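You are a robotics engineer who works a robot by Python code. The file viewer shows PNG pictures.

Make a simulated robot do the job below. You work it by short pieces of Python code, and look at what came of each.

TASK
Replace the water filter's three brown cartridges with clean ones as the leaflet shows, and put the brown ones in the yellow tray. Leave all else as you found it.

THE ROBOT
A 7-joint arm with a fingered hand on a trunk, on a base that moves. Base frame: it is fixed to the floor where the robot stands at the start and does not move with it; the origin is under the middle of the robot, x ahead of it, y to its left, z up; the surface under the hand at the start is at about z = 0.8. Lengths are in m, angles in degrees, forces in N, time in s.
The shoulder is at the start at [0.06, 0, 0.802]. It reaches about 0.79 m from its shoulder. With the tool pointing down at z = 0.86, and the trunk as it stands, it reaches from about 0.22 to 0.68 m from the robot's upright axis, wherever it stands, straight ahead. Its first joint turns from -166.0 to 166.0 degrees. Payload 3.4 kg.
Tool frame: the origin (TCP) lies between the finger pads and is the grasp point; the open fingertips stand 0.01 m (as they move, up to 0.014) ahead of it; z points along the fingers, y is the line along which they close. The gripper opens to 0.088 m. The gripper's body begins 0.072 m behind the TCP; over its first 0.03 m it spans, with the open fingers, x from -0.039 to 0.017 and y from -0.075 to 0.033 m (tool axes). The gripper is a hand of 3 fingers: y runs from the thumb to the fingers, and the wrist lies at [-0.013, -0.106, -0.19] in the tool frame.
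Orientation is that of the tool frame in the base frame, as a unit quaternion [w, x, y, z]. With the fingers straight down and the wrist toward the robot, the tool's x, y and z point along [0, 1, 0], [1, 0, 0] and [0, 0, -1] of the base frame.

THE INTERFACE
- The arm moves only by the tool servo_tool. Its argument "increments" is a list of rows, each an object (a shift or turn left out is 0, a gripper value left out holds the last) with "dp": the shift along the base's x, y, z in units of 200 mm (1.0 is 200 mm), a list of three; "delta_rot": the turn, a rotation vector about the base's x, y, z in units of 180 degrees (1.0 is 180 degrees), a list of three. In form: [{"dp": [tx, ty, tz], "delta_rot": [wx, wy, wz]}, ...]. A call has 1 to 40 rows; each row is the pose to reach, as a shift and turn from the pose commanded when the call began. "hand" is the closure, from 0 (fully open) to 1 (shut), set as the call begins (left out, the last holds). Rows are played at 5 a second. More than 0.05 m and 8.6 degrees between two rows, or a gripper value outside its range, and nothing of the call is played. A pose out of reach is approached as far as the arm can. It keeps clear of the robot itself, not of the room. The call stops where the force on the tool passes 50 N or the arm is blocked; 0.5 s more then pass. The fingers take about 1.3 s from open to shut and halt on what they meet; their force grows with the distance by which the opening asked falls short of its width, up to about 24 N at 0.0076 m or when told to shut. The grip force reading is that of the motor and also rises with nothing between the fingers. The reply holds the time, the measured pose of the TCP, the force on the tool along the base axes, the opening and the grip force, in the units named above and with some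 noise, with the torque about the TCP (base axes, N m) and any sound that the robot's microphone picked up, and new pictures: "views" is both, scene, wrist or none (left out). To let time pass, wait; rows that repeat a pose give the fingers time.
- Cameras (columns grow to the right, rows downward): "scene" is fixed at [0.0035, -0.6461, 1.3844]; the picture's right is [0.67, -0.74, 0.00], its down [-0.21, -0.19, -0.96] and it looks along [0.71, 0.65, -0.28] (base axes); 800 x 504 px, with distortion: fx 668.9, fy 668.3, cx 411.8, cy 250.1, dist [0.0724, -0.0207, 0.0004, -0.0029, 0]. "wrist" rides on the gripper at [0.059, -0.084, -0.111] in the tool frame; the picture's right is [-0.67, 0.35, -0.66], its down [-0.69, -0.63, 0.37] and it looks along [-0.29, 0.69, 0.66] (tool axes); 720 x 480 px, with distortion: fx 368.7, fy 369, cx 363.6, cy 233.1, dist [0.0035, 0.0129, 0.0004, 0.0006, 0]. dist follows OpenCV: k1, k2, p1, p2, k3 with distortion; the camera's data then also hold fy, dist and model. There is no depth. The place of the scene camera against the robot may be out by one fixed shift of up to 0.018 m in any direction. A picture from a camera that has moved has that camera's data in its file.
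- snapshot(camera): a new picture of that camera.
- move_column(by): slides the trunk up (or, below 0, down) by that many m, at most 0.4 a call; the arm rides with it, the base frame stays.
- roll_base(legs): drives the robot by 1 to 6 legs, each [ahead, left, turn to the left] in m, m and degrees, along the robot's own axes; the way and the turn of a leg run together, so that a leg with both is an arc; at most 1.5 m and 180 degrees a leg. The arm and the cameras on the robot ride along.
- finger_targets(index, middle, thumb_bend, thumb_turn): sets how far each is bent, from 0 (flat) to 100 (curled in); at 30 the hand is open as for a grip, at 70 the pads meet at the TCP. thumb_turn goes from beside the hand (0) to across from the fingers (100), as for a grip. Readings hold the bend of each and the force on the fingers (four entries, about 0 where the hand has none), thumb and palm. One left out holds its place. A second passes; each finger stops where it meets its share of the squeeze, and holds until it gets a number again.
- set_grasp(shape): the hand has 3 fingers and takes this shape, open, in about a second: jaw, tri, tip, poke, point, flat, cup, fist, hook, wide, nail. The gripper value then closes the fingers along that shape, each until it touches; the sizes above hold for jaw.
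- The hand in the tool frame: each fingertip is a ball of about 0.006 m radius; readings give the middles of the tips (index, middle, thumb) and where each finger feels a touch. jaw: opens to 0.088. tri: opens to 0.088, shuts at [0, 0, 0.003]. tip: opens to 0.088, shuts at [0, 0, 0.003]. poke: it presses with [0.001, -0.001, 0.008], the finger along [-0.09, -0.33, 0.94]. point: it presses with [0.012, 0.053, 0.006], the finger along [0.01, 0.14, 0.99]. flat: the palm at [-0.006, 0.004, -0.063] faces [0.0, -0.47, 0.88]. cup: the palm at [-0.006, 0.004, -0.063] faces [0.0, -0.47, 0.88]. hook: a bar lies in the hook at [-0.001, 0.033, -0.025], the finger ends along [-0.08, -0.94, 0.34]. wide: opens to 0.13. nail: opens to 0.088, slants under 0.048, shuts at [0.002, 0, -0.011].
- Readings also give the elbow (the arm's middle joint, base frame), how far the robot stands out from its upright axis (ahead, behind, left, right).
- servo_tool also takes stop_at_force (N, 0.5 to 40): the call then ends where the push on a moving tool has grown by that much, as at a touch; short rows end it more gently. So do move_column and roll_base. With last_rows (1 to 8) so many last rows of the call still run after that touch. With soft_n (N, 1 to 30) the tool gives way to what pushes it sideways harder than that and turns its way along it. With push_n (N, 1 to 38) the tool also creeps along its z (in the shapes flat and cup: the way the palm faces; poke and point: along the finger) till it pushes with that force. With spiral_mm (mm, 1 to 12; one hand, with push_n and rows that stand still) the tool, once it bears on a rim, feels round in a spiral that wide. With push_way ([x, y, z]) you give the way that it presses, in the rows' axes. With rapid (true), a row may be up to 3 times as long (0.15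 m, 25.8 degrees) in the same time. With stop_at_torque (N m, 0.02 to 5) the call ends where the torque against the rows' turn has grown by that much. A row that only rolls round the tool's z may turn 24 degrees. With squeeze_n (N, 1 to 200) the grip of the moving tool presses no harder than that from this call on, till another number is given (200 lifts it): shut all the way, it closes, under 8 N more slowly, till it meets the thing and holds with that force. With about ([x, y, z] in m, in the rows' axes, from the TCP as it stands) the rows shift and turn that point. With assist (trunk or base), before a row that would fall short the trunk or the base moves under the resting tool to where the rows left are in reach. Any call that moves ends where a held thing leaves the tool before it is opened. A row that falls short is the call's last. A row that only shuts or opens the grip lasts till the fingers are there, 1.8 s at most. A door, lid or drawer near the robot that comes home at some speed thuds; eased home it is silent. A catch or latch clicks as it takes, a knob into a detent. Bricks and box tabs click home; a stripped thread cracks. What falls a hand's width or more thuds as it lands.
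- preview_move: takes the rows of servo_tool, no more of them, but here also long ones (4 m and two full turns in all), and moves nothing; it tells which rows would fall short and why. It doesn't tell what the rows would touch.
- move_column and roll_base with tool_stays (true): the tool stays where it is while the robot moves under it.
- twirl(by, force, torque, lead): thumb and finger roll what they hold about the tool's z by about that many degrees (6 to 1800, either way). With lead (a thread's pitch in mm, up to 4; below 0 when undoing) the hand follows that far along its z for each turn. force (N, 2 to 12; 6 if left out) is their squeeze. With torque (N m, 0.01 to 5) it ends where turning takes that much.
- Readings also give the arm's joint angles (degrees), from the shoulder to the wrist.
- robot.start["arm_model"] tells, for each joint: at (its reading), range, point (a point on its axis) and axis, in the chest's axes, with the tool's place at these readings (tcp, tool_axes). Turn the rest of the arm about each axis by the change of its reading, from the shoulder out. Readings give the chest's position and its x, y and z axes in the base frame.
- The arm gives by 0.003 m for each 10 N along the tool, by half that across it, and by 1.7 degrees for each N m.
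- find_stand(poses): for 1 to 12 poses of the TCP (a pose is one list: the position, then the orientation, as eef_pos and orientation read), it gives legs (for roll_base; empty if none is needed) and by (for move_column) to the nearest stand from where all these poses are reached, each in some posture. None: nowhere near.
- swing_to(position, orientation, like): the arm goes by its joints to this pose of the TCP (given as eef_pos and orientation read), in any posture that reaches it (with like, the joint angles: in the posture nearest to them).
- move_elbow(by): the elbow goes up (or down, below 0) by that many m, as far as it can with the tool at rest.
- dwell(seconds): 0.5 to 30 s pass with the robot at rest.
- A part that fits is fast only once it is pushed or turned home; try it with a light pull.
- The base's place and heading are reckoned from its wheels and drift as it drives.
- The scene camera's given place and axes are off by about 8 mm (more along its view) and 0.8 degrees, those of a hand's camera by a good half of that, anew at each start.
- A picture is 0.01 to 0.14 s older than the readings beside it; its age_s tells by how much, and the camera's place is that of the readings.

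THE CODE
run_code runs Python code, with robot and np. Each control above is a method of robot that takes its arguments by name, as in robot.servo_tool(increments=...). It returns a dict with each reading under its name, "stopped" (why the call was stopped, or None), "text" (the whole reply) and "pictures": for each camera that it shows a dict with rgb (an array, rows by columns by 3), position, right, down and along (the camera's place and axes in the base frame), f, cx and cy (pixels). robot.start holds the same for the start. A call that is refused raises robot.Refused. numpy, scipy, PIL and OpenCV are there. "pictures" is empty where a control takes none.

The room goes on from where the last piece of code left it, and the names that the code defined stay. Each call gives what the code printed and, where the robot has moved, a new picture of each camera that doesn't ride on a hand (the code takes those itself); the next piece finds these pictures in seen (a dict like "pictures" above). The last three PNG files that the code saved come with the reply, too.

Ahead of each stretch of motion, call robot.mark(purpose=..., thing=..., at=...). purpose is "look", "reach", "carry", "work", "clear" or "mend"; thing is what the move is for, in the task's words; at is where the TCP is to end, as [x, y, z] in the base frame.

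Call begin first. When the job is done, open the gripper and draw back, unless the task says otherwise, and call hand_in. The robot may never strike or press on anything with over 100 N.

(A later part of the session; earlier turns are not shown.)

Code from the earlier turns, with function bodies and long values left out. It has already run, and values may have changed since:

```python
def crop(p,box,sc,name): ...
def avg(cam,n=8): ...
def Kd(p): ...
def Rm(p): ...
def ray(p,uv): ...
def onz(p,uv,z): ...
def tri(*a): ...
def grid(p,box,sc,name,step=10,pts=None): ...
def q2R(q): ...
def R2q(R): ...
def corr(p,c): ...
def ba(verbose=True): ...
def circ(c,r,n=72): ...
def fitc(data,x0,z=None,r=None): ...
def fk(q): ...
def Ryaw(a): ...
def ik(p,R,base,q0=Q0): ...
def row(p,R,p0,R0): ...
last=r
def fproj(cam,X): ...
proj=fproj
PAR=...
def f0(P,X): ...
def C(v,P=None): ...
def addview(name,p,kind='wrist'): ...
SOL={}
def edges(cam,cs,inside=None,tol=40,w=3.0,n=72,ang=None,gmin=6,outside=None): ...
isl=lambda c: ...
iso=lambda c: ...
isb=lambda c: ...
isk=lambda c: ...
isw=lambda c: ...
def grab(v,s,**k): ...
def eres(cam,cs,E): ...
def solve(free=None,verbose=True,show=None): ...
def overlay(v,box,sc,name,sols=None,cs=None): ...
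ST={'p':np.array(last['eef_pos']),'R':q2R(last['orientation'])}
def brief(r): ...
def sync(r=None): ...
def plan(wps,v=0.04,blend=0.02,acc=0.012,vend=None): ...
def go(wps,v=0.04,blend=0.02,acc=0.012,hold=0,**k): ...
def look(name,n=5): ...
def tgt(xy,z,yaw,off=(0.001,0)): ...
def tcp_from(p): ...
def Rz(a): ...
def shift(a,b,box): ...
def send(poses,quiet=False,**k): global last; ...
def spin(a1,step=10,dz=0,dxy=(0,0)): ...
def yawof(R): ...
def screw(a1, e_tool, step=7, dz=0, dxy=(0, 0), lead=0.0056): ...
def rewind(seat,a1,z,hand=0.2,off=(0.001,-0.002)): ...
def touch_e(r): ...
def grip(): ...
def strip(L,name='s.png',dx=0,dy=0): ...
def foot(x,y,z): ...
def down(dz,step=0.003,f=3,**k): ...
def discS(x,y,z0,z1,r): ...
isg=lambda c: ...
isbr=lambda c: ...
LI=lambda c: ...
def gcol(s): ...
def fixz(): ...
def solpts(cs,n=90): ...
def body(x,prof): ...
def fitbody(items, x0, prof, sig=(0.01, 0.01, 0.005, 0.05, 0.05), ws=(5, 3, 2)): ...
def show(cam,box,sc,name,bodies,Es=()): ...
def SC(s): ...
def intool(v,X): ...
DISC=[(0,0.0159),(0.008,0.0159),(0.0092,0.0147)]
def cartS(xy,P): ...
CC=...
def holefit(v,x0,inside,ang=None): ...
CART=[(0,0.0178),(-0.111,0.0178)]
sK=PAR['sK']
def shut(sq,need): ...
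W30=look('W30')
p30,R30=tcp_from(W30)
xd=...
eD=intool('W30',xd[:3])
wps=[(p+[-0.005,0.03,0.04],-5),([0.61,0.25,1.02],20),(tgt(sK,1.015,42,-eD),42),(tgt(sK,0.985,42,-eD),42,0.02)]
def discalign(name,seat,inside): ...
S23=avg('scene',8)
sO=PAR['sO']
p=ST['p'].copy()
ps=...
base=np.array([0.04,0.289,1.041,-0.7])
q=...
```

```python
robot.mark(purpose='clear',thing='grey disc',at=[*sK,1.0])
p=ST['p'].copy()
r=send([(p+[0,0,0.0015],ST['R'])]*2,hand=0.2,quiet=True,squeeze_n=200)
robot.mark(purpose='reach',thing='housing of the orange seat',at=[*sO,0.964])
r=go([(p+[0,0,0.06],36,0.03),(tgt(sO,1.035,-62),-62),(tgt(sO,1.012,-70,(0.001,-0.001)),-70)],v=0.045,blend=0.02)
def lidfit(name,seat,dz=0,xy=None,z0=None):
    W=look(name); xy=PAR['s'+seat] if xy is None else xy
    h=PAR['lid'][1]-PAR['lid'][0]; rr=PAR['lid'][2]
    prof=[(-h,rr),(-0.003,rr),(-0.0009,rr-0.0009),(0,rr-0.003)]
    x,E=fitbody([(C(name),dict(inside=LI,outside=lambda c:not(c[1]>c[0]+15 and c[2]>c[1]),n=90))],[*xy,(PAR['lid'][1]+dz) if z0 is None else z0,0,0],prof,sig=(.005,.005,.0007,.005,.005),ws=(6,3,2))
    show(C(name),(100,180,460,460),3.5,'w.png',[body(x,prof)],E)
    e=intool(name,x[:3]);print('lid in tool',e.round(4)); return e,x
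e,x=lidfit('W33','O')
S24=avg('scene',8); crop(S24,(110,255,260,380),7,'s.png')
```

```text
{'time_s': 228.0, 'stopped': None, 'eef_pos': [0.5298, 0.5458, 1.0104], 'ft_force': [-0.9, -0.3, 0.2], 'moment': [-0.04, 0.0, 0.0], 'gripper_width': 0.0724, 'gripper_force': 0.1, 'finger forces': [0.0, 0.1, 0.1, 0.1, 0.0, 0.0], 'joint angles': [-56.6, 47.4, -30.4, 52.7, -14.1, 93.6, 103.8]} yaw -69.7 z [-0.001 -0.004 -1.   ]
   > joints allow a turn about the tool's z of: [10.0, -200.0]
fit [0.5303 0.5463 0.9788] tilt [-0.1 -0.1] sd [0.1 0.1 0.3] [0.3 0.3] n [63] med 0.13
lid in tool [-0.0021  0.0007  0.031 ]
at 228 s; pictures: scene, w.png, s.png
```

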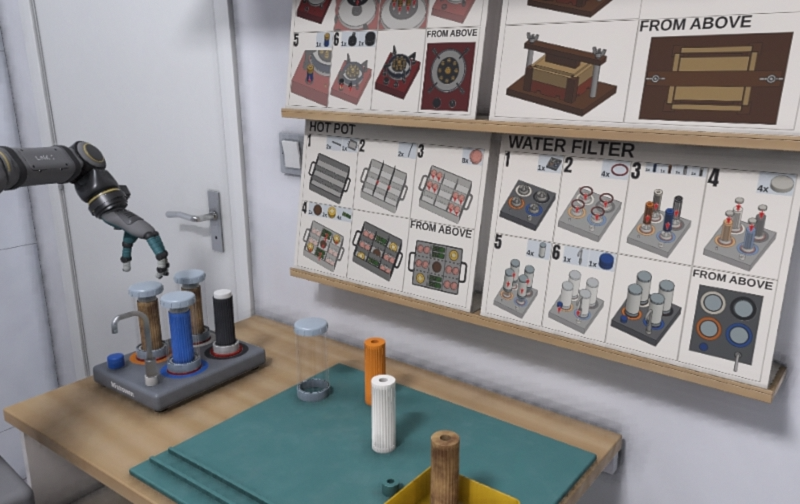

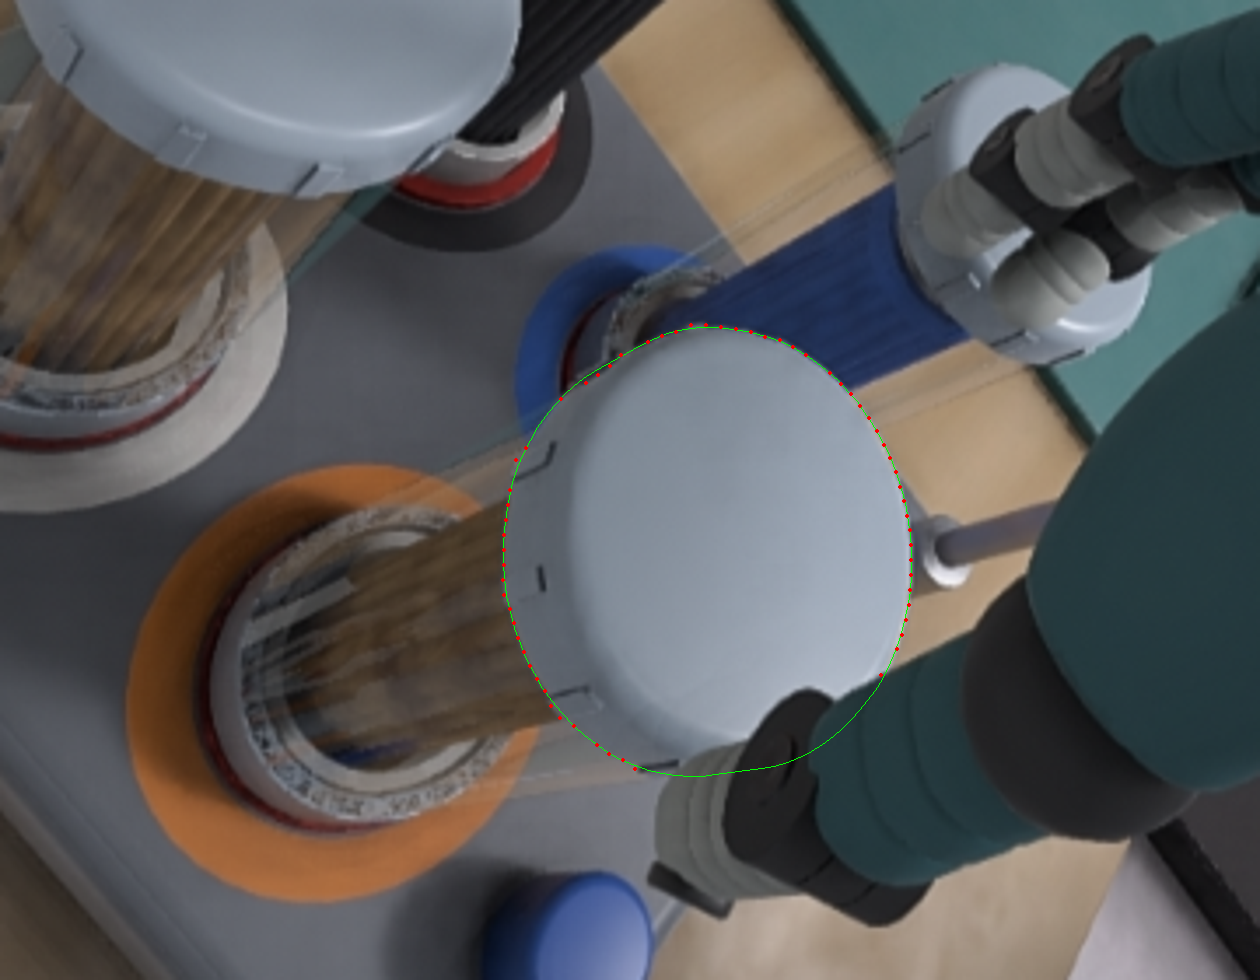

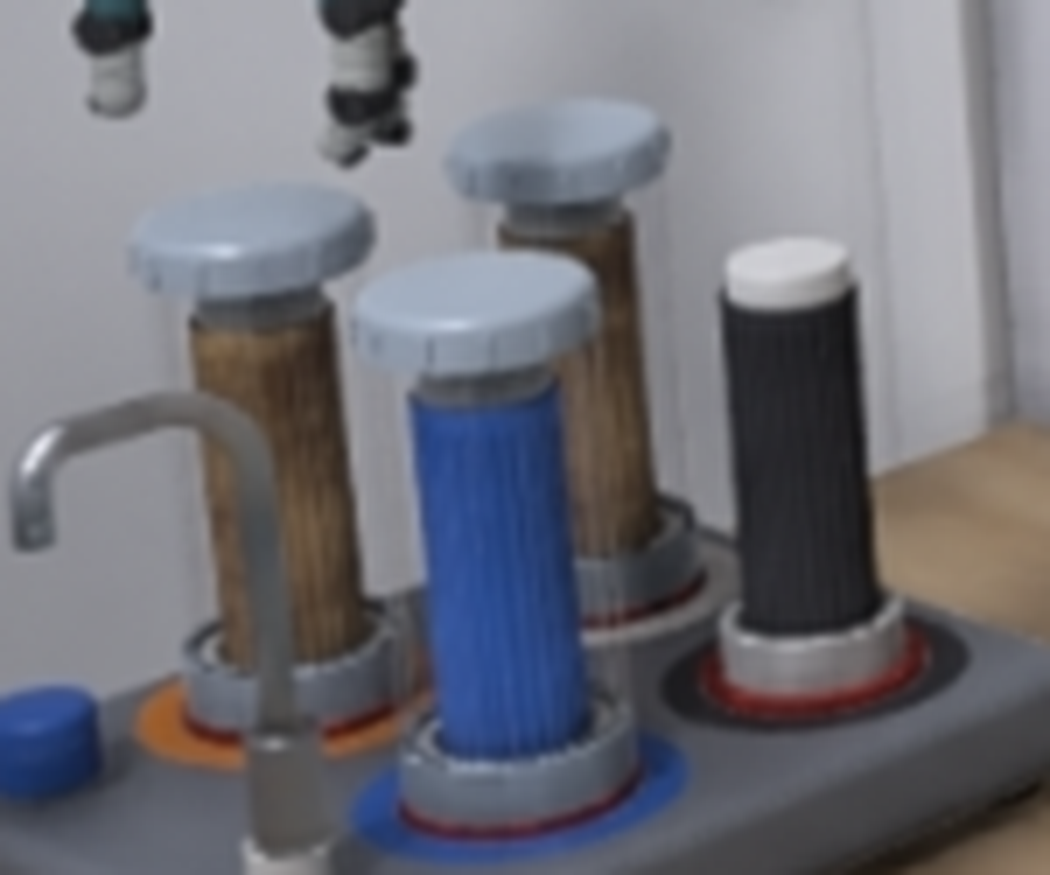

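```python
p=ST['p']+ST['R']@[-0.001,0.0005,0]; p[2]=0.9655
r=go([(p,-70)],v=0.02)
r=shut(200,18)
e,x=lidfit('W34','O')
robot.mark(purpose='work',thing='housing of the orange seat',at=[*sO,0.975])
ps=screw(120,e[:2],step=9,lead=0.003); print(len(ps))
r=send(ps,stop_at_torque=0.25)
```

```text
{'time_s': 229.3, 'stopped': None, 'eef_pos': [0.531, 0.5454, 0.965], 'ft_force': [-0.6, -0.8, -0.9], 'moment': [-0.01, 0.02, -0.01], 'gripper_width': 0.0724, 'gripper_force': 0.0, 'finger forces': [0.0, 0.1, 0.1, 0.0, 0.1, 0.1], 'joint angles': [-57.4, 49.0, -29.8, 59.0, -13.6, 86.9, 107.1]} yaw -69.6 z [-0.001 -0.004 -1.   ]
   > joints allow a turn about the tool's z of: [20.0, -210.0]
{'time_s': 231.1, 'stopped': None, 'eef_pos': [0.5313, 0.5456, 0.965], 'ft_force': [2.1, -0.6, 0.1], 'moment': [-0.05, -0.01, 0.03], 'gripper_width': 0.0481, 'gripper_force': 24.0, 'finger forces': [12.1, 8.2, 0.1, 0.1, 20.1, 0.0], 'joint angles': [-57.4, 49.1, -29.8, 58.9, -13.7, 86.9, 107.1]} yaw -69.6 z [-0.001 -0.004 -1.   ]
   > mean force: [0.11, -0.51, -0.08]
   > touch: [[0.0056, 0.0243, 0.0043], [-0.0093, 0.0266, 0.0033], [0.0008, -0.0297, 0.002]]
   > joints allow a turn about the tool's z of: [20.0, -210.0]
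fit [0.5301 0.5462 0.978 ] tilt [ 0.1 -0. ] sd [0.1 0.4 0.4] [0.3 0.3] n [34] med 0.13
lid in tool [-0.0031 -0.0009 -0.0158]
28
{'time_s': 237.0, 'stopped': None, 'eef_pos': [0.5251, 0.5466, 0.9652], 'ft_force': [2.4, 2.8, 2.3], 'moment': [0.01, -0.01, -0.03], 'gripper_width': 0.0443, 'gripper_force': 24.0, 'finger forces': [13.8, 10.3, 0.0, 0.0, 23.1, 0.0], 'joint angles': [1.2, 50.0, 37.1, 60.2, 10.0, 79.1, -96.4]} yaw 120.3 z [ 0.002  0.009 -1.   ]
   > touch: [[0.0039, 0.026, 0.0041], [-0.0097, 0.0251, 0.0032], [0.0001, -0.0296, 0.0017]]
   > joints allow a turn about the tool's z of: [220.0, -30.0]
at 237 s; pictures: scene, w.png
```

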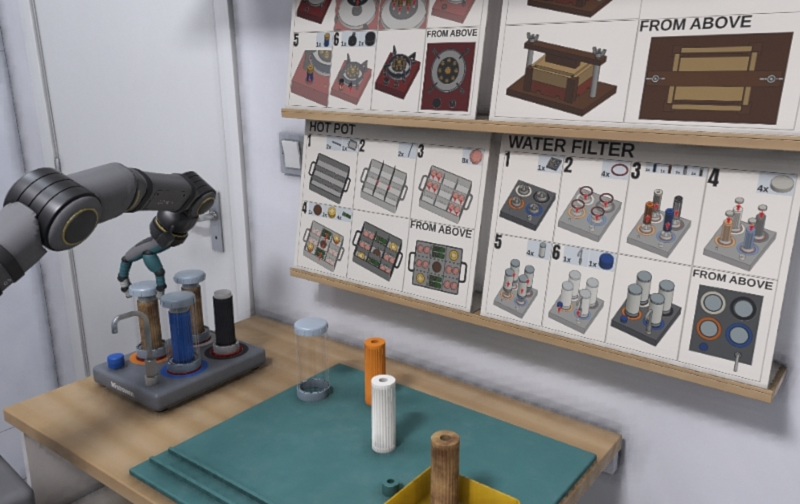

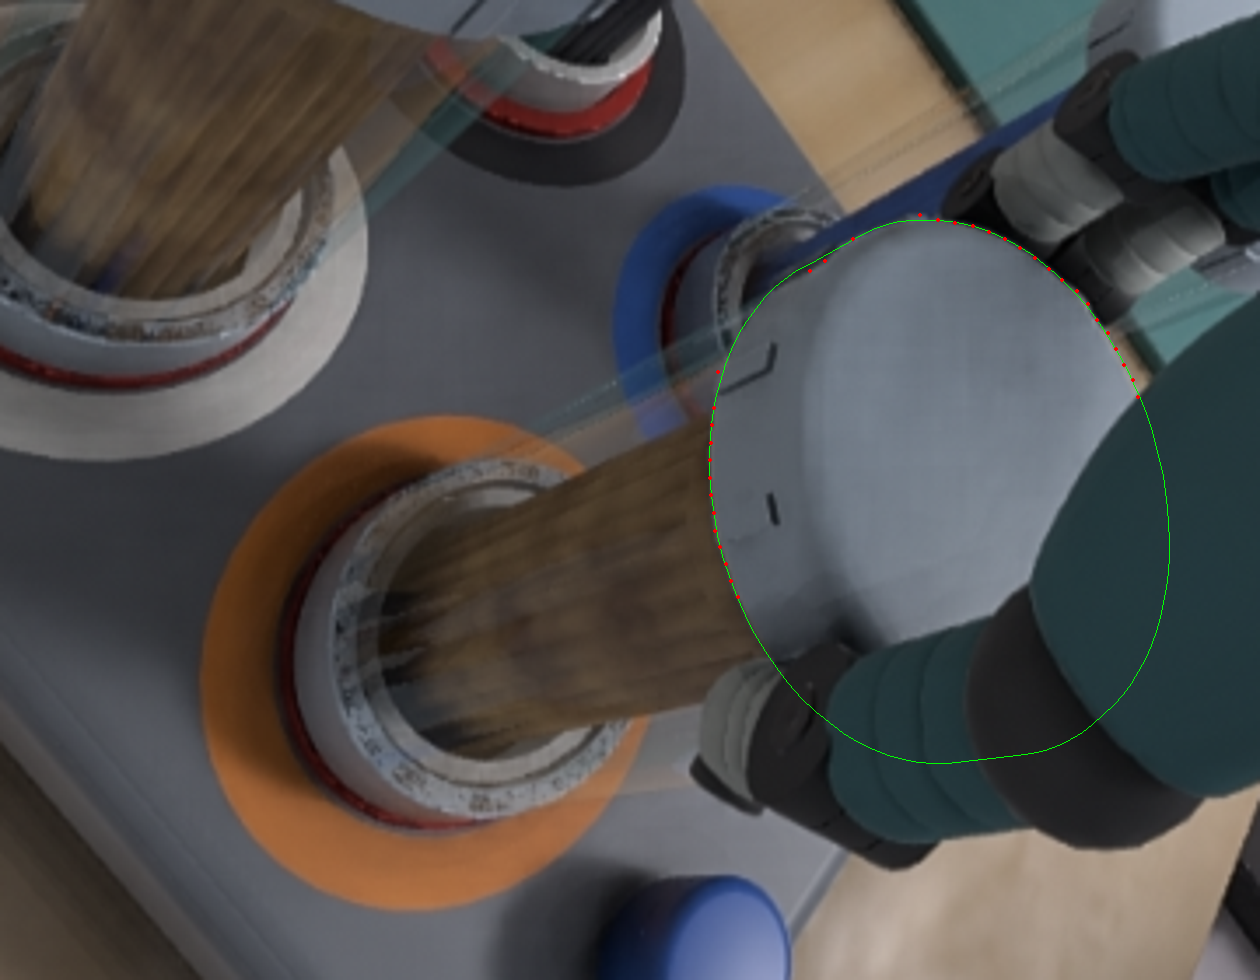

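```python
def lidfit(name,seat,dz=0,xy=None,z0=None,quiet=False):
    W=look(name,3); xy=PAR['s'+seat] if xy is None else xy
    h=PAR['lid'][1]-PAR['lid'][0]; rr=PAR['lid'][2]
    prof=[(-h,rr),(-0.003,rr),(-0.0009,rr-0.0009),(0,rr-0.003)]
    x,E=fitbody([(C(name),dict(inside=LI,outside=lambda c:not(c[1]>c[0]+15 and c[2]>c[1]),n=90))],[*xy,(PAR['lid'][1]+dz) if z0 is None else z0,0,0],prof,sig=(.005,.005,.0015,.005,.005),ws=(6,3,2))
    if not quiet: show(C(name),(100,180,460,460),3.5,'w.png',[body(x,prof)],E)
    e=intool(name,x[:3]);print('lid in tool',e.round(4)); return e,x
def short(r): print('   t',r['time_s'],r['stopped'],r['eef_pos'],'yaw',round(yawof(q2R(r['orientation']))),'F',r.get('mean force',r['ft_force']),'Mz',r['moment'][2],r['finger forces'],[l for l in r['text'].split('\n') if 'sound' in l or 'heard' in l or 'click' in l])
def windto(pt,a1,hand=0.2):
    ps=spin(a1,step=14,dz=pt[2]-ST['p'][2],dxy=np.array(pt[:2])-ST['p'][:2])
    r=send([(ST['p'],ST['R'])]+ps,hand=hand,quiet=True); short(r); return r
def shut(sq,need):
    r=send([(ST['p'],ST['R'])]*2,hand=1.0,squeeze_n=sq,quiet=True)
    for _ in range(2):
        if sum(r['finger forces'][:2])<need: r=send([(ST['p'],ST['R'])]*2,quiet=True)
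    short(r); return r
pO=p+Ryaw(-70)@[-0.001,-0.0005,0]
tot=190
for k in range(1,5):
    windto(pO+[0,0,0.003*tot/360],-70)
    r=shut(200,14)
    e,x=lidfit('Wx','O',dz=0.003*tot/360,quiet=True)
    ee=np.clip(e[:2],-0.003,0.003)*0.8
    r=send(screw(120,ee,step=9,lead=0.003,dz=0.001),stop_at_torque=0.5,quiet=True); short(r)
    if r['stopped']: break
    tot+=190
print(tot)
S25=avg('scene',8); crop(S25,(110,255,260,380),7,'s.png')
```

```text
t 243.1 None [0.5275, 0.5455, 0.9654] yaw -70 F [-0.2, 0.1, -0.1] Mz 0.0 [0.0, 0.1, 0.0, 0.0, 0.0, 0.1] []
   t 245.1 None [0.5277, 0.5456, 0.965] yaw -70 F [0.2, -0.31, -0.12] Mz 0.04 [15.2, 8.9, 0.1, 0.0, 22.9, 0.0] []
fit [0.5285 0.5454 0.9812] tilt [ 0.2 -0. ] sd [0.1 0.4 0.4] [0.5 0.3] n [30] med 0.15
lid in tool [-0.0003  0.0004 -0.0159]
   t 251.1 None [0.5274, 0.5461, 0.9683] yaw 120 F [1.3, 3.9, -0.3] Mz -0.05 [15.2, 11.0, 0.1, 0.0, 22.9, 0.0] []
   t 256.4 None [0.5286, 0.5458, 0.9664] yaw -70 F [-0.2, 0.4, 1.5] Mz 0.01 [0.0, 0.0, 0.1, 0.0, 0.0, 0.1] []
   t 258.3 None [0.5285, 0.5455, 0.9668] yaw -70 F [0.13, 0.08, 0.16] Mz 0.05 [13.9, 8.9, 0.0, 0.1, 23.2, 0.0] []
fit [0.529  0.5449 0.9821] tilt [ 0.1 -0. ] sd [0.1 0.3 0.4] [0.3 0.3] n [38] med 0.14
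lid in tool [-0.001   0.0004 -0.0161]
   t 264.2 None [0.5276, 0.5451, 0.9693] yaw 120 F [-2.8, 3.9, -2.4] Mz -0.02 [15.6, 10.9, 0.0, 0.1, 22.1, 0.0] []
   t 270.1 None [0.5296, 0.5462, 0.9691] yaw -70 F [-0.2, -0.7, 0.6] Mz -0.01 [0.0, 0.0, 0.1, 0.1, 0.0, 0.0] []
   t 271.9 None [0.5296, 0.5461, 0.9687] yaw -70 F [0.25, -0.24, -0.01] Mz 0.0 [15.2, 8.3, 0.1, 0.0, 23.2, 0.1] []
fit [0.5285 0.5452 0.9844] tilt [0.1 0. ] sd [0.1 0.3 0.4] [0.3 0.3] n [33] med 0.09
lid in tool [-0.0008  0.0004 -0.0164]
   t 277.8 None [0.5288, 0.5461, 0.9704] yaw 120 F [-0.9, 2.1, -4.1] Mz -0.05 [16.1, 9.6, 0.0, 0.0, 22.5, 0.0] []
   t 283.2 None [0.5291, 0.5474, 0.9691] yaw -70 F [-0.4, -0.4, -1.0] Mz 0.01 [0.0, 0.1, 0.0, 0.0, 0.0, 0.0] []
   t 285.4 None [0.5292, 0.5475, 0.9688] yaw -70 F [0.0, -0.01, 0.12] Mz -0.02 [13.4, 9.1, 0.0, 0.0, 22.5, 0.1] []
fit [0.5288 0.5457 0.9861] tilt [ 0.1 -0. ] sd [0.1 0.5 0.5] [0.3 0.3] n [29] med 0.24
lid in tool [-0.0019  0.0012 -0.0166]
   t 291.3 None [0.527, 0.5445, 0.9713] yaw 120 F [-2.9, 3.3, -0.5] Mz -0.02 [15.5, 10.1, 0.1, 0.0, 21.7, 0.0] []
950
at 291 s; pictures: scene, s.png
```

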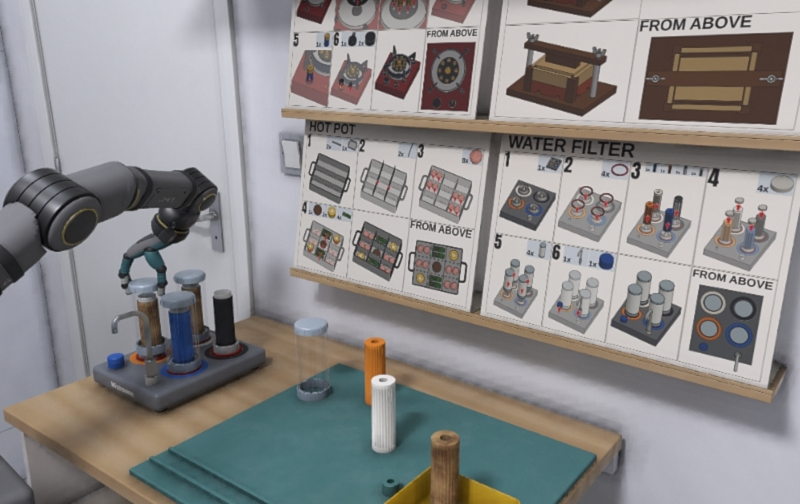

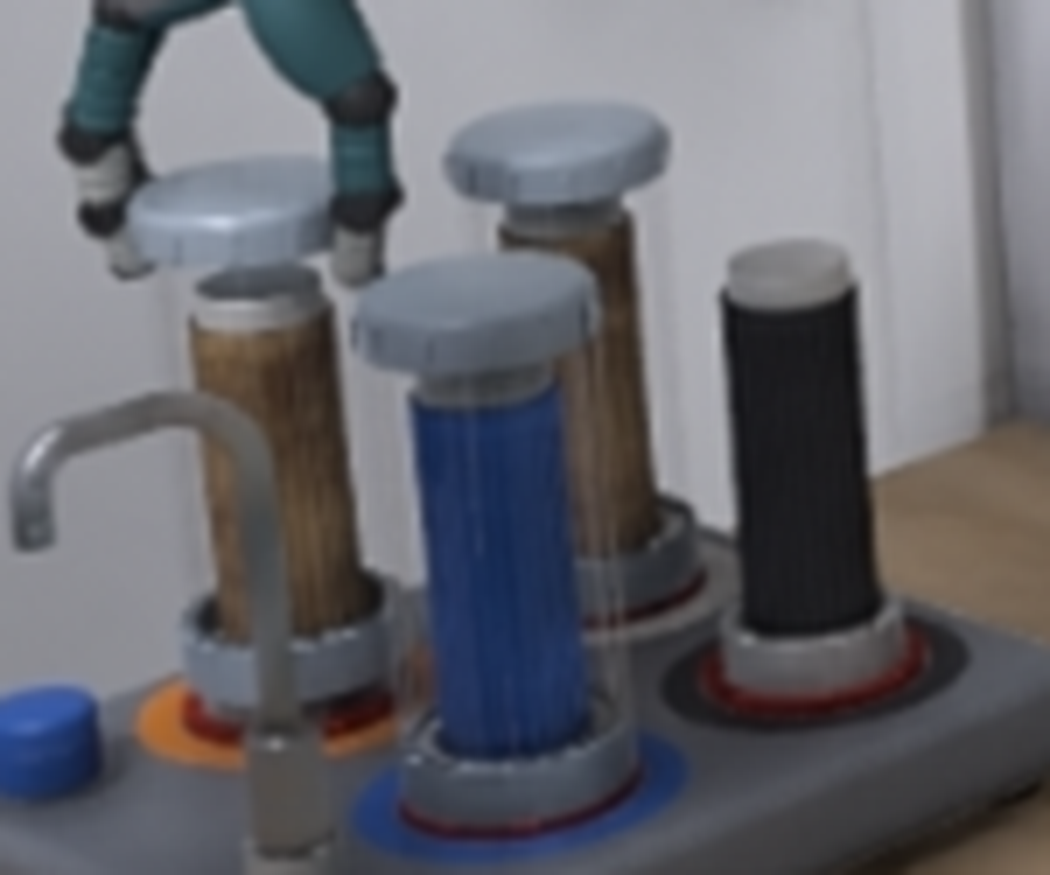

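```python
windto(pO+[0.0005,0,0.003*tot/360+0.001],-70)
r=shut(200,14)
e,x=lidfit('Wx','O',dz=0.003*tot/360,quiet=True)
ee=np.clip(e[:2],-0.003,0.003)*0.8
ps=screw(80,ee,step=9,lead=0.003,dz=0.005)
r=send(ps+[ps[-1]]*2,stop_at_torque=0.5,quiet=True); short(r)
e,x=lidfit('W35','O',dz=0.013,quiet=True)
S26=avg('scene',8)
FOOT=[(0,0.028),(0.013,0.028)]
zf=x[2]-0.136
show(C('W35'),(100,180,460,460),3.5,'w.png',[body([*sO,zf,0,0],FOOT),SOL['ringO'](PAR)])
show(SC(S26),(115,260,185,370),9,'s.png',[body([*sO,zf,0,0],FOOT)])
```

```text
t 296.4 None [0.5303, 0.5469, 0.9718] yaw -70 F [0.1, -0.1, 0.2] Mz 0.01 [0.1, 0.0, 0.0, 0.0, 0.0, 0.1] []
   t 298.3 None [0.5305, 0.5471, 0.9715] yaw -70 F [0.03, -0.34, 0.07] Mz 0.0 [15.7, 8.1, 0.1, 0.0, 24.1, 0.0] []
fit [0.5284 0.5451 0.9877] tilt [0.1 0. ] sd [0.1 0.4 0.4] [0.3 0.3] n [39] med 0.16
lid in tool [-0.0019  0.0006 -0.0154]
   t 303.2 None [0.5271, 0.5449, 0.9785] yaw 80 F [0.08, -0.38, -0.91] Mz -0.03 [16.2, 9.1, 0.1, 0.0, 25.0, 0.0] []
fit [0.53   0.5449 0.9922] tilt [ 0. -0.] sd [0.2 0.3 0.4] [0.3 0.3] n [44] med 0.2
lid in tool [-0.0027  0.002  -0.0139]
at 303 s; pictures: scene, w.png, s.png
```

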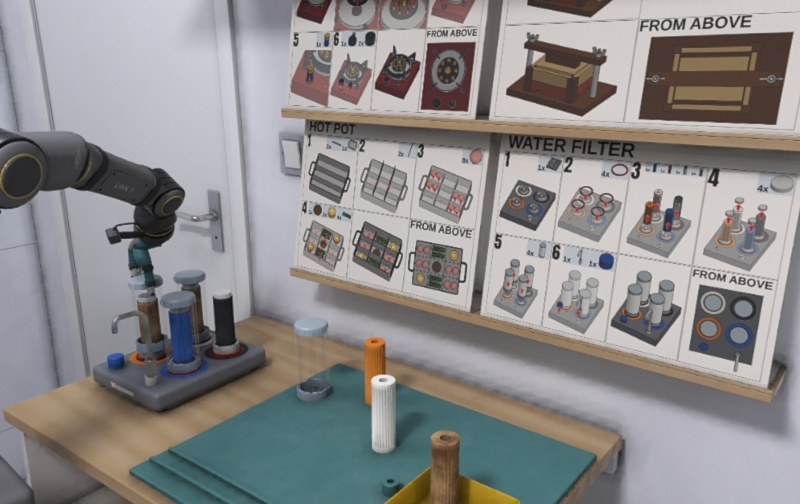

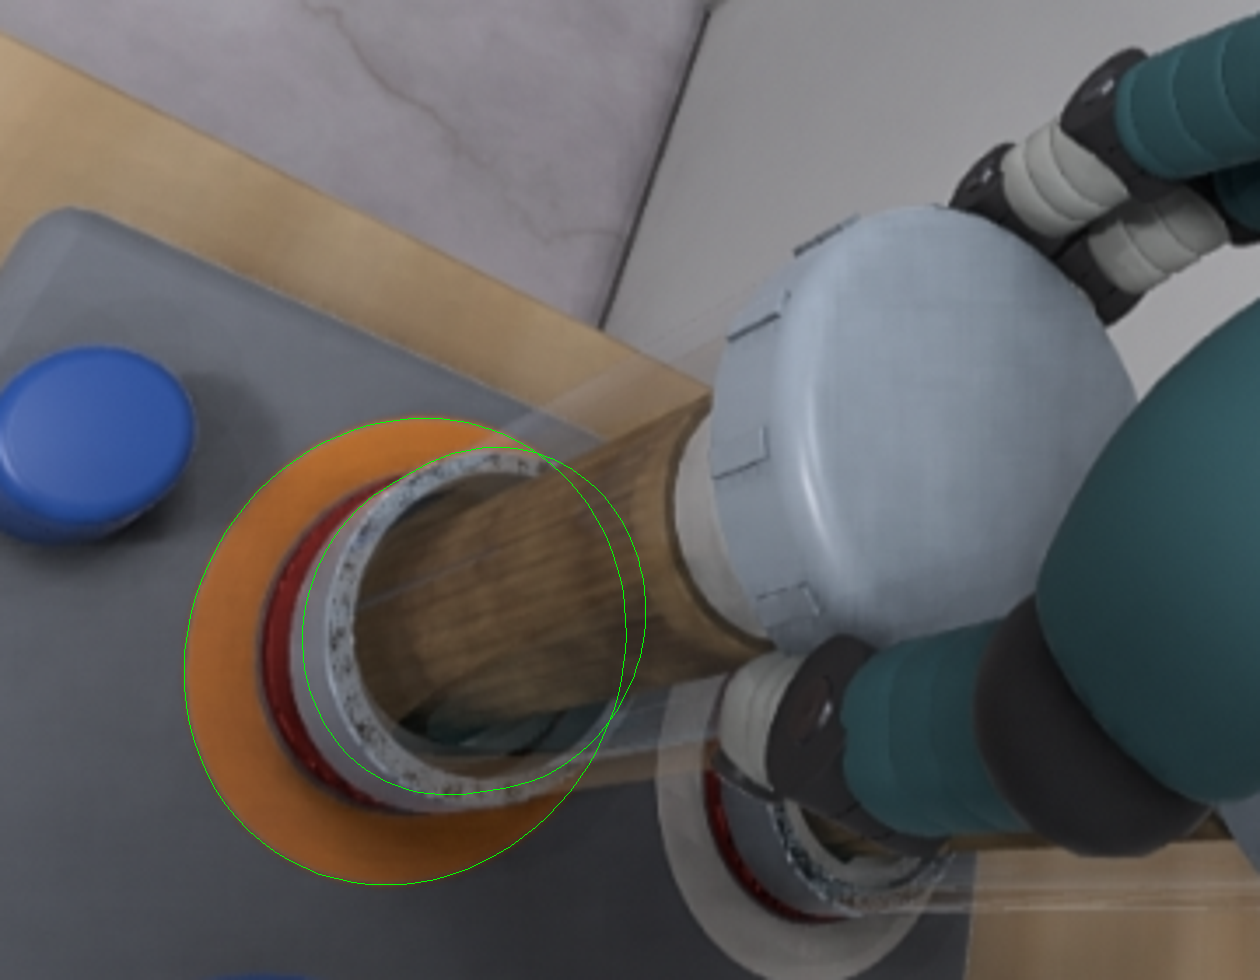

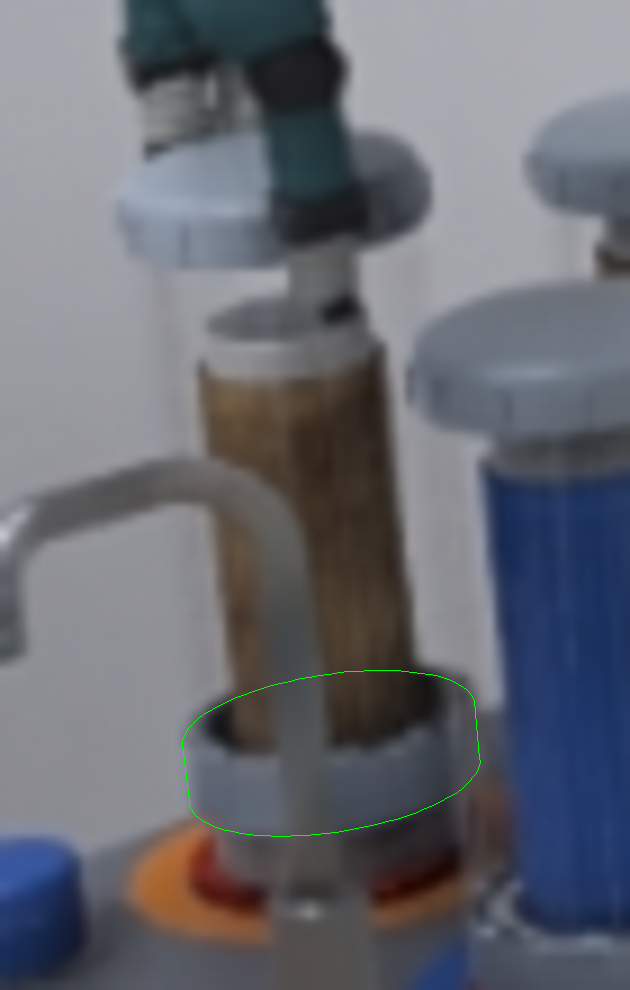

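```python
PARK2=np.array([0.54,0.235])
robot.mark(purpose='carry',thing='housing of the orange seat',at=[*PARK2,0.93])
p=ST['p']+[0,0.003,0]
wps=[(p+[0,0,0.015],80,0.015),(p+[0,0,0.15],80,0.03),([0.537,0.37,p[2]+0.148],50),([*PARK2,p[2]+0.09],35),([*PARK2,0.940],35,0.035)]
ps=plan(wps,blend=0.018); print(np.array([q[0] for q in ps]).round(3))
pv=robot.preview_move(increments=[row(p_,R,ST['p'],ST['R']) for p_,R in ps])['text']; print(pv)
if pv.startswith('every row'):
    r=send(ps)
    r=down(0.016,0.002,f=2.5)
    W36=look('W36'); crop(W36,(0,0,720,480),1.6,'w.png')
```

```text
[[0.526 0.547 0.992]
 [0.526 0.548 1.009]
 [0.526 0.548 1.036]
 [0.526 0.548 1.066]
 [0.526 0.548 1.095]
 [0.526 0.547 1.123]
 [0.528 0.524 1.13 ]
 [0.53  0.488 1.13 ]
 [0.532 0.452 1.13 ]
 [0.534 0.417 1.129]
 [0.536 0.381 1.129]
 [0.538 0.345 1.118]
 [0.538 0.31  1.103]
 [0.539 0.274 1.087]
 [0.54  0.241 1.071]
 [0.54  0.235 1.041]
 [0.54  0.235 1.007]
 [0.54  0.235 0.974]
 [0.54  0.235 0.951]
 [0.54  0.235 0.94 ]]
every row is in reach
fingertips at the last pose, as now bent (base frame): [[0.562, 0.256, 0.935], [0.571, 0.244, 0.935], [0.516, 0.215, 0.935]]
{'time_s': 307.7, 'stopped': None, 'eef_pos': [0.5396, 0.2356, 0.9369], 'ft_force': [0.3, 0.3, -0.7], 'moment': [-0.02, 0.02, 0.0], 'gripper_width': 0.0433, 'gripper_force': 24.0, 'finger forces': [16.0, 8.0, 0.1, 0.1, 23.7, 0.0], 'joint angles': [32.0, 17.9, 13.6, 108.7, 43.1, 38.8, -85.4]} yaw 35.4 z [ 0.004 -0.    -1.   ]
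   > touch: [[0.0049, 0.0266, 0.0028], [-0.0077, 0.0277, 0.003], [0.0016, -0.0277, 0.0017]]
   > joints allow a turn about the tool's z of: [30.0, -130.0]
{'time_s': 309.4, 'stopped': "stopped in row 6: the force on the tool changed by as much as was asked; the commanded pose now lies on the row's line, as far along as the tool got", 'eef_pos': [0.5415, 0.2351, 0.9309], 'ft_force': [0.2, 0.9, -0.5], 'moment': [-0.01, 0.02, 0.01], 'gripper_width': 0.0433, 'gripper_force': 24.3, 'finger forces': [15.8, 8.2, 0.1, 0.0, 24.0, 0.0], 'joint angles': [32.1, 18.8, 13.8, 108.8, 43.6, 37.9, -86.3]} yaw 35.4 z [ 0.005 -0.003 -1.   ]
   > touch: [[0.0048, 0.0265, 0.0037], [-0.0074, 0.0268, 0.0033], [0.0013, -0.0284, 0.0018]]
   > joints allow a turn about the tool's z of: [30.0, -140.0]
   > stopped in row 6: the force on the tool changed by as much as was asked; the commanded pose now lies on the row's line, as far along as the tool got
at 309 s; pictures: scene, w.png
```

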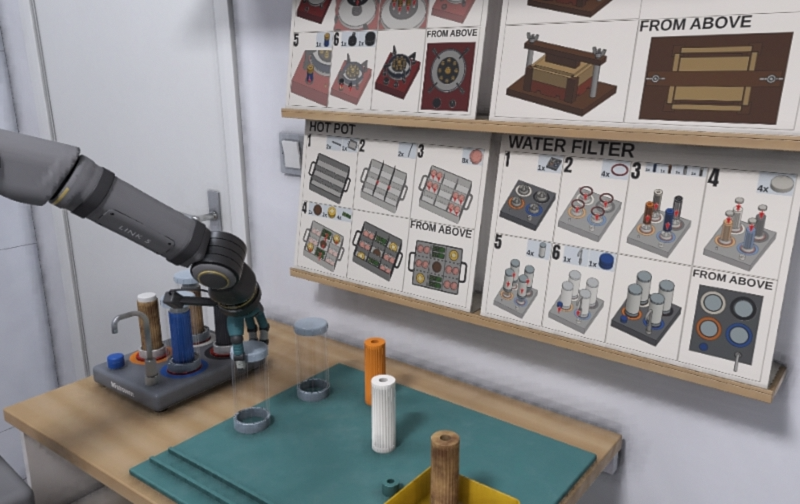

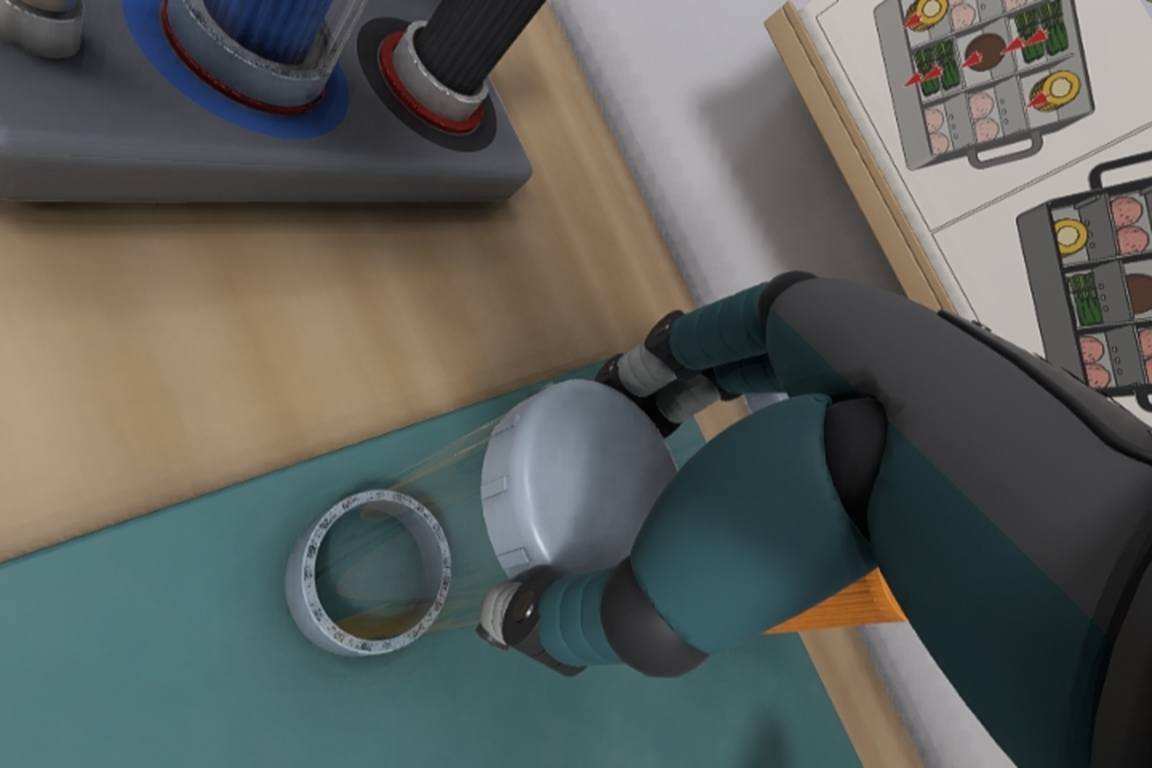

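```python
robot.mark(purpose='clear',thing='housing of the orange seat',at=[*PARK2,0.98])
p=ST['p']-[0,0,0.001]
r=send([(p,ST['R'])]*2,hand=0.2,quiet=True)
robot.mark(purpose='reach',thing='brown cartridge of the orange seat',at=[*sO,0.935])
r=go([(p+[0,0,0.07],35,0.03),([0.535,0.38,1.04],44),(tgt(sO,1.035,50),50),(tgt(sO,0.995,50,(0.001,0.001)),50,0.03)],v=0.045,blend=0.025)
def discfit(name,xy,z,col,show_=True):
    W=look(name)
    xd,Ed=fitbody([(C(name),dict(inside=isg,outside=lambda c:np.ptp(c)>14 or c.max()<70))],[*xy,z,0,0],DISC,sig=(.005,.005,.001,.003,.003),ws=(7,4,2))
    if show_: show(C(name),(140,200,440,440),4,'w.png',[body(xd,DISC),body(xd,CART)],Ed)
    e=intool(name,xd[:3]); print('in tool',e.round(4)); return e,xd
e,xd=discfit('W37',sO,0.9506,None)
```

```text
{'time_s': 313.6, 'stopped': None, 'eef_pos': [0.529, 0.5467, 0.9942], 'ft_force': [-0.5, 0.0, -0.3], 'moment': [-0.01, -0.01, 0.01], 'gripper_width': 0.0726, 'gripper_force': 0.1, 'finger forces': [0.0, 0.0, 0.1, 0.0, 0.0, 0.0], 'joint angles': [-2.4, 18.9, 24.9, 97.3, 13.6, 32.1, -35.1]} yaw 50.1 z [ 0.005  0.002 -1.   ]
   > joints allow a turn about the tool's z of: [140.0, -90.0]
fit [0.5302 0.5458 0.9513] tilt [ 0. -0.] sd [0.2 0.1 0.3] [0.2 0.2] n [59] med 0.07
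in tool [ 0.0007 -0.0001  0.0419]
at 314 s; pictures: scene, w.png
```

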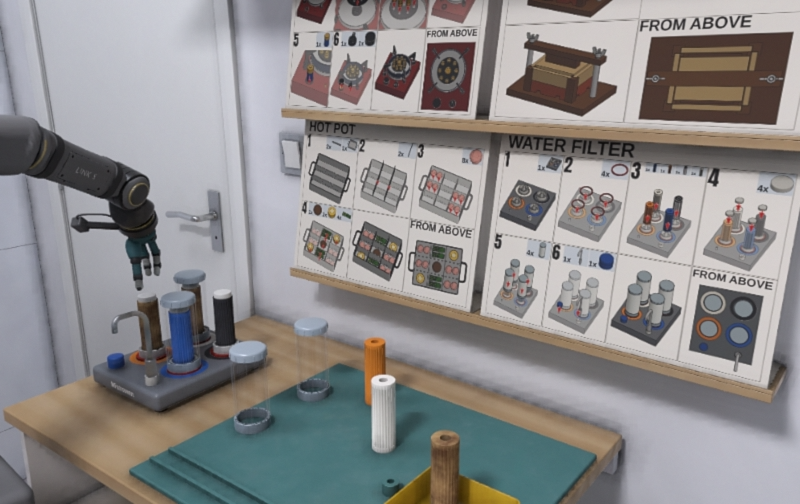

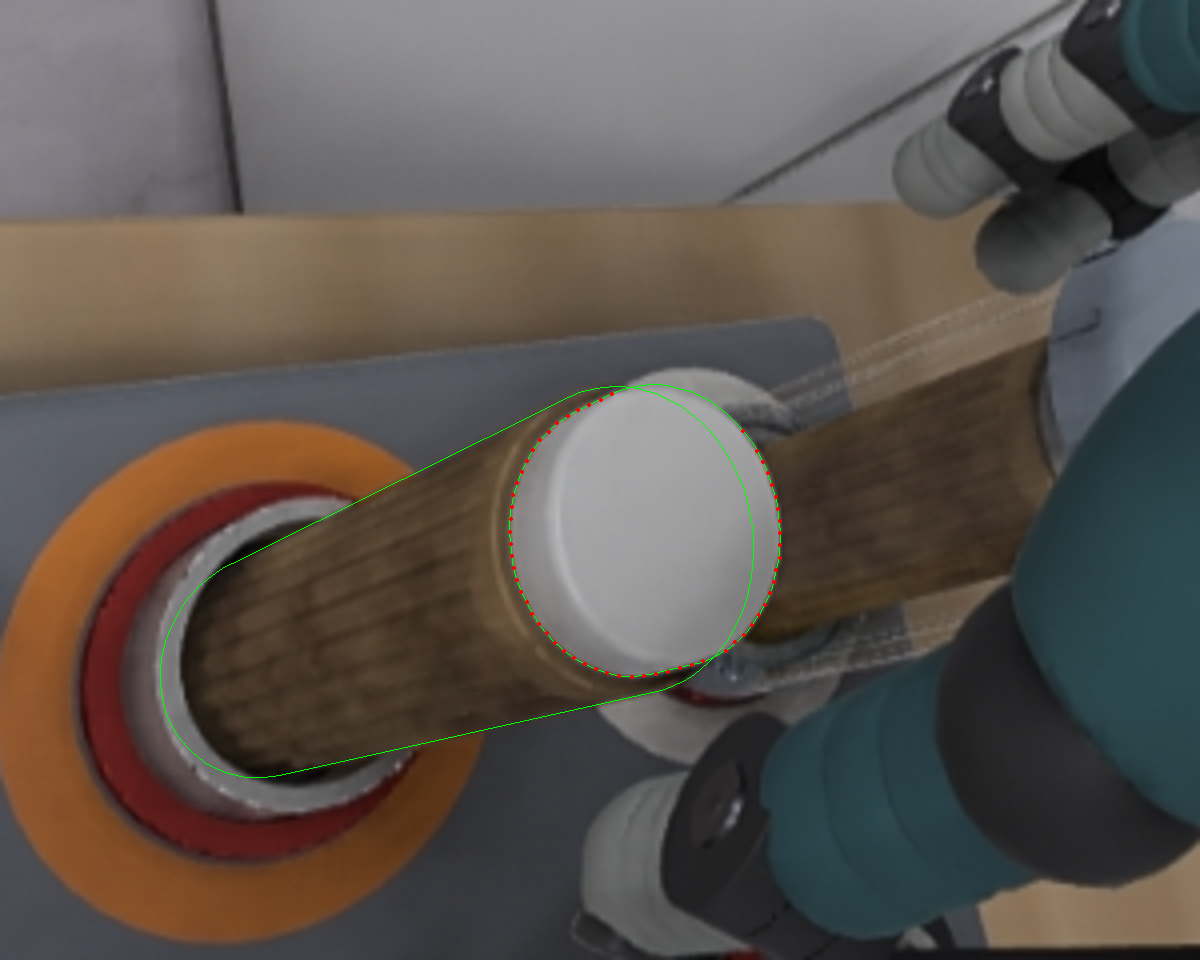

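```python
p=ST['p']+ST['R']@[0.0015,0.0008,0]; p[2]=0.9375
r=go([(p,50)],v=0.022,hand=0.35)
r=shut(20,12); zg=r['eef_pos'][2]
robot.mark(purpose='work',thing='brown cartridge of the orange seat',at=[*sO,0.965])
r=send([(p+[0,0,z],ST['R']) for z in (0.002,0.004,0.007,0.011,0.016,0.021,0.026)],stop_at_force=2.5)
W38=look('W38'); crop(W38,(140,200,460,440),4,'w.png')
```

```text
{'time_s': 315.0, 'stopped': None, 'eef_pos': [0.5297, 0.5488, 0.9362], 'ft_force': [0.2, 0.2, 0.0], 'moment': [0.01, 0.03, -0.05], 'gripper_width': 0.0559, 'gripper_force': 0.1, 'finger forces': [0.0, 0.1, 0.0, 0.1, 0.1, 0.0], 'joint angles': [-2.4, 24.3, 25.5, 101.7, 14.0, 22.9, -37.9]} yaw 50.1 z [ 0.004  0.001 -1.   ]
   > joints allow a turn about the tool's z of: [150.0, -90.0]
   t 317.4 None [0.53, 0.5488, 0.9367] yaw 50 F [-0.07, 0.02, -0.17] Mz 0.02 [9.0, 5.4, 0.0, 0.0, 14.7, 0.1] []
{'time_s': 319.2, 'stopped': None, 'eef_pos': [0.5286, 0.5481, 0.9622], 'ft_force': [0.2, -0.1, -0.6], 'moment': [-0.01, -0.02, 0.0], 'gripper_width': 0.0264, 'gripper_force': 19.9, 'finger forces': [11.6, 7.2, 0.0, 0.0, 18.8, 0.0], 'joint angles': [-2.6, 21.7, 25.2, 99.9, 13.7, 27.0, -36.4]} yaw 50.1 z [ 0.004  0.001 -1.   ]
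   > touch: [[0.0044, 0.0173, 0.0025], [-0.0091, 0.0152, 0.003], [0.0004, -0.0171, 0.0013]]
   > joints allow a turn about the tool's z of: [140.0, -90.0]
at 319 s; pictures: scene, w.png
```

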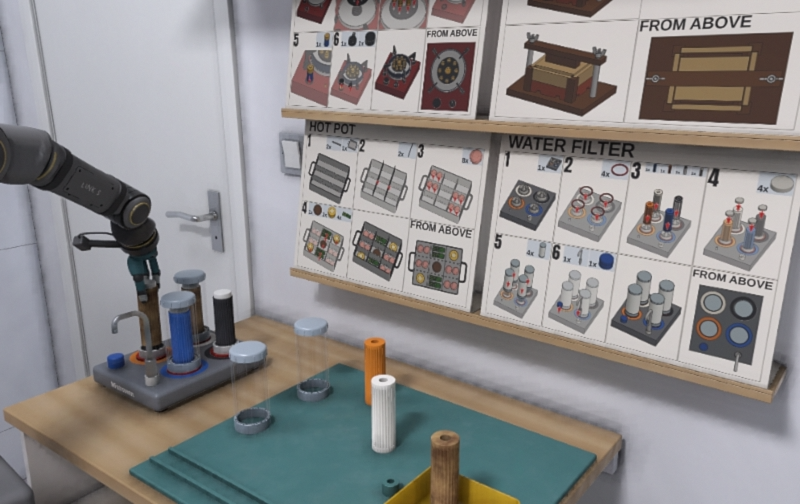

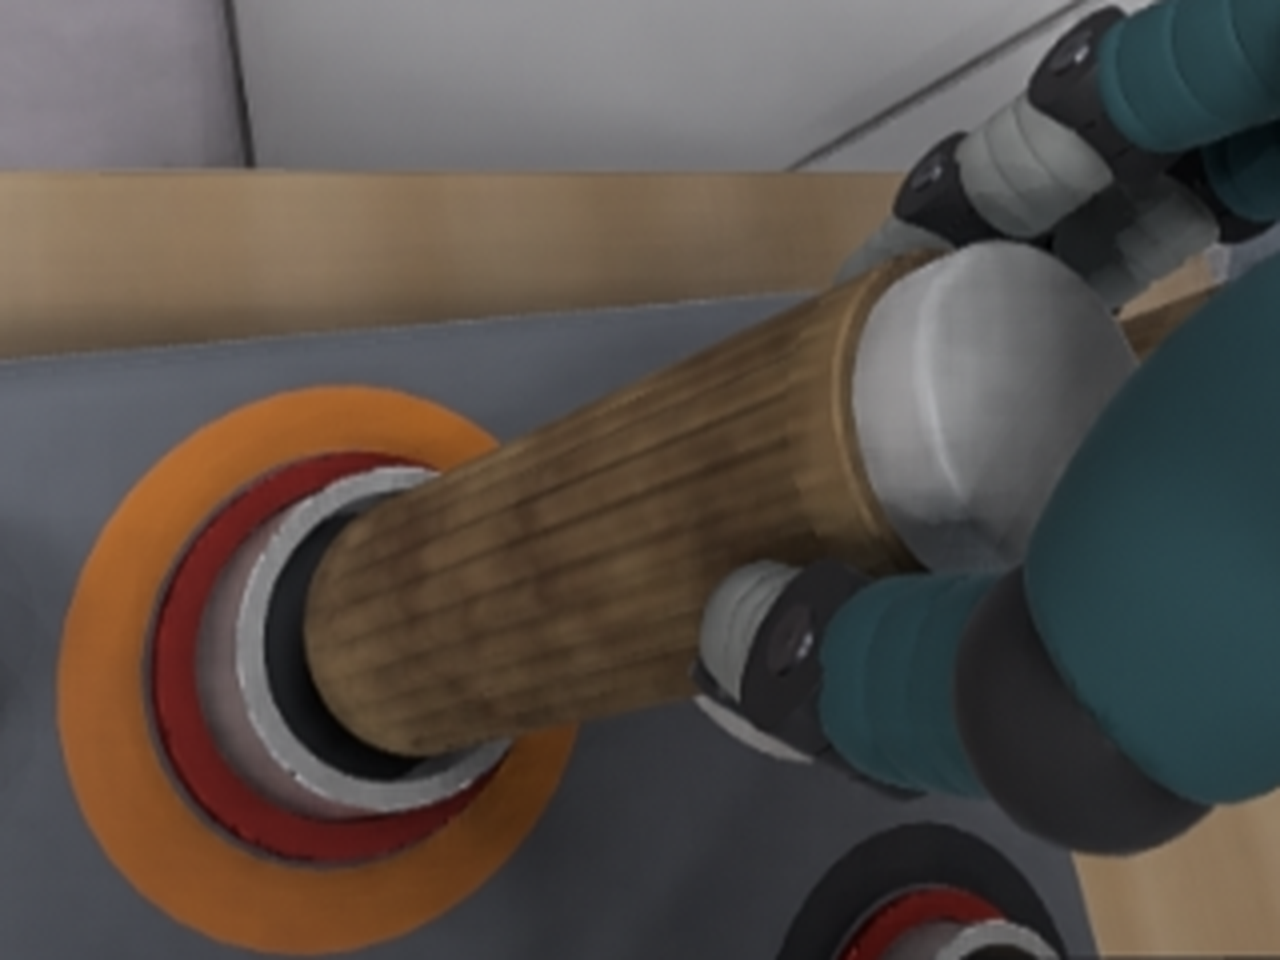

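```python
print([onz(C('W25'),uv,0.814).round(3) for uv in [(210,479),(300,479),(390,479)]],[onz(C('W0'),uv,0.85).round(3) for uv in [(500,479),(440,479)]])
T2=np.array([0.512,-0.158])
robot.mark(purpose='carry',thing='brown cartridge',at=[*T2,0.912])
p=ST['p'].copy()
wps=[(p+[0,0,0.14],50),([0.535,0.38,1.10],30),([0.52,0.10,1.06],-15),([*T2,1.0],-45),([*T2,0.923],-45,0.03)]
ps=plan(wps,v=0.045,blend=0.022); print(np.array([q[0] for q in ps]).round(3))
pv=robot.preview_move(increments=[row(p_,R,ST['p'],ST['R']) for p_,R in ps])['text']; print(pv)
if pv.startswith('every row'):
    r=send(ps)
    W39=look('W39'); crop(W39,(0,0,720,480),2,'w.png')
```

```text
[array([ 0.519, -0.124,  0.814]), array([ 0.503, -0.175,  0.814]), array([ 0.482, -0.245,  0.814])] [array([ 0.511, -0.251,  0.85 ]), array([ 0.455, -0.131,  0.85 ])]
[[ 0.529  0.548  0.975]
 [ 0.529  0.548  0.997]
 [ 0.529  0.548  1.031]
 [ 0.529  0.548  1.074]
 [ 0.529  0.534  1.103]
 [ 0.531  0.491  1.102]
 [ 0.533  0.448  1.101]
 [ 0.534  0.404  1.1  ]
 [ 0.534  0.361  1.097]
 [ 0.532  0.319  1.091]
 [ 0.529  0.277  1.085]
 [ 0.527  0.235  1.079]
 [ 0.525  0.193  1.073]
 [ 0.523  0.151  1.067]
 [ 0.521  0.109  1.061]
 [ 0.519  0.067  1.052]
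 [ 0.518  0.024  1.042]
 [ 0.516 -0.018  1.033]
 [ 0.515 -0.06   1.023]
 [ 0.514 -0.103  1.013]
 [ 0.513 -0.142  1.004]
 [ 0.512 -0.157  0.986]
 [ 0.512 -0.158  0.957]
 [ 0.512 -0.158  0.934]
 [ 0.512 -0.158  0.923]]
every row is in reach
fingertips at the last pose, as now bent (base frame): [[0.53, -0.168, 0.92], [0.521, -0.179, 0.92], [0.498, -0.143, 0.921]]
{'time_s': 325.3, 'stopped': None, 'eef_pos': [0.5126, -0.1588, 0.9232], 'ft_force': [-0.4, -0.3, -0.3], 'moment': [-0.01, -0.01, -0.01], 'gripper_width': 0.0264, 'gripper_force': 19.6, 'finger forces': [10.6, 7.9, 0.1, 0.0, 18.0, 0.1], 'joint angles': [42.2, 44.8, -12.6, 69.4, 20.6, 30.7, -17.1]} yaw -44.8 z [-0.003  0.003 -1.   ]
   > touch: [[0.0035, 0.0169, 0.0031], [-0.0072, 0.017, 0.0035], [-0.0006, -0.0179, 0.0016]]
   > joints allow a turn about the tool's z of: [70.0, -50.0]
at 325 s; pictures: scene, w.png
```

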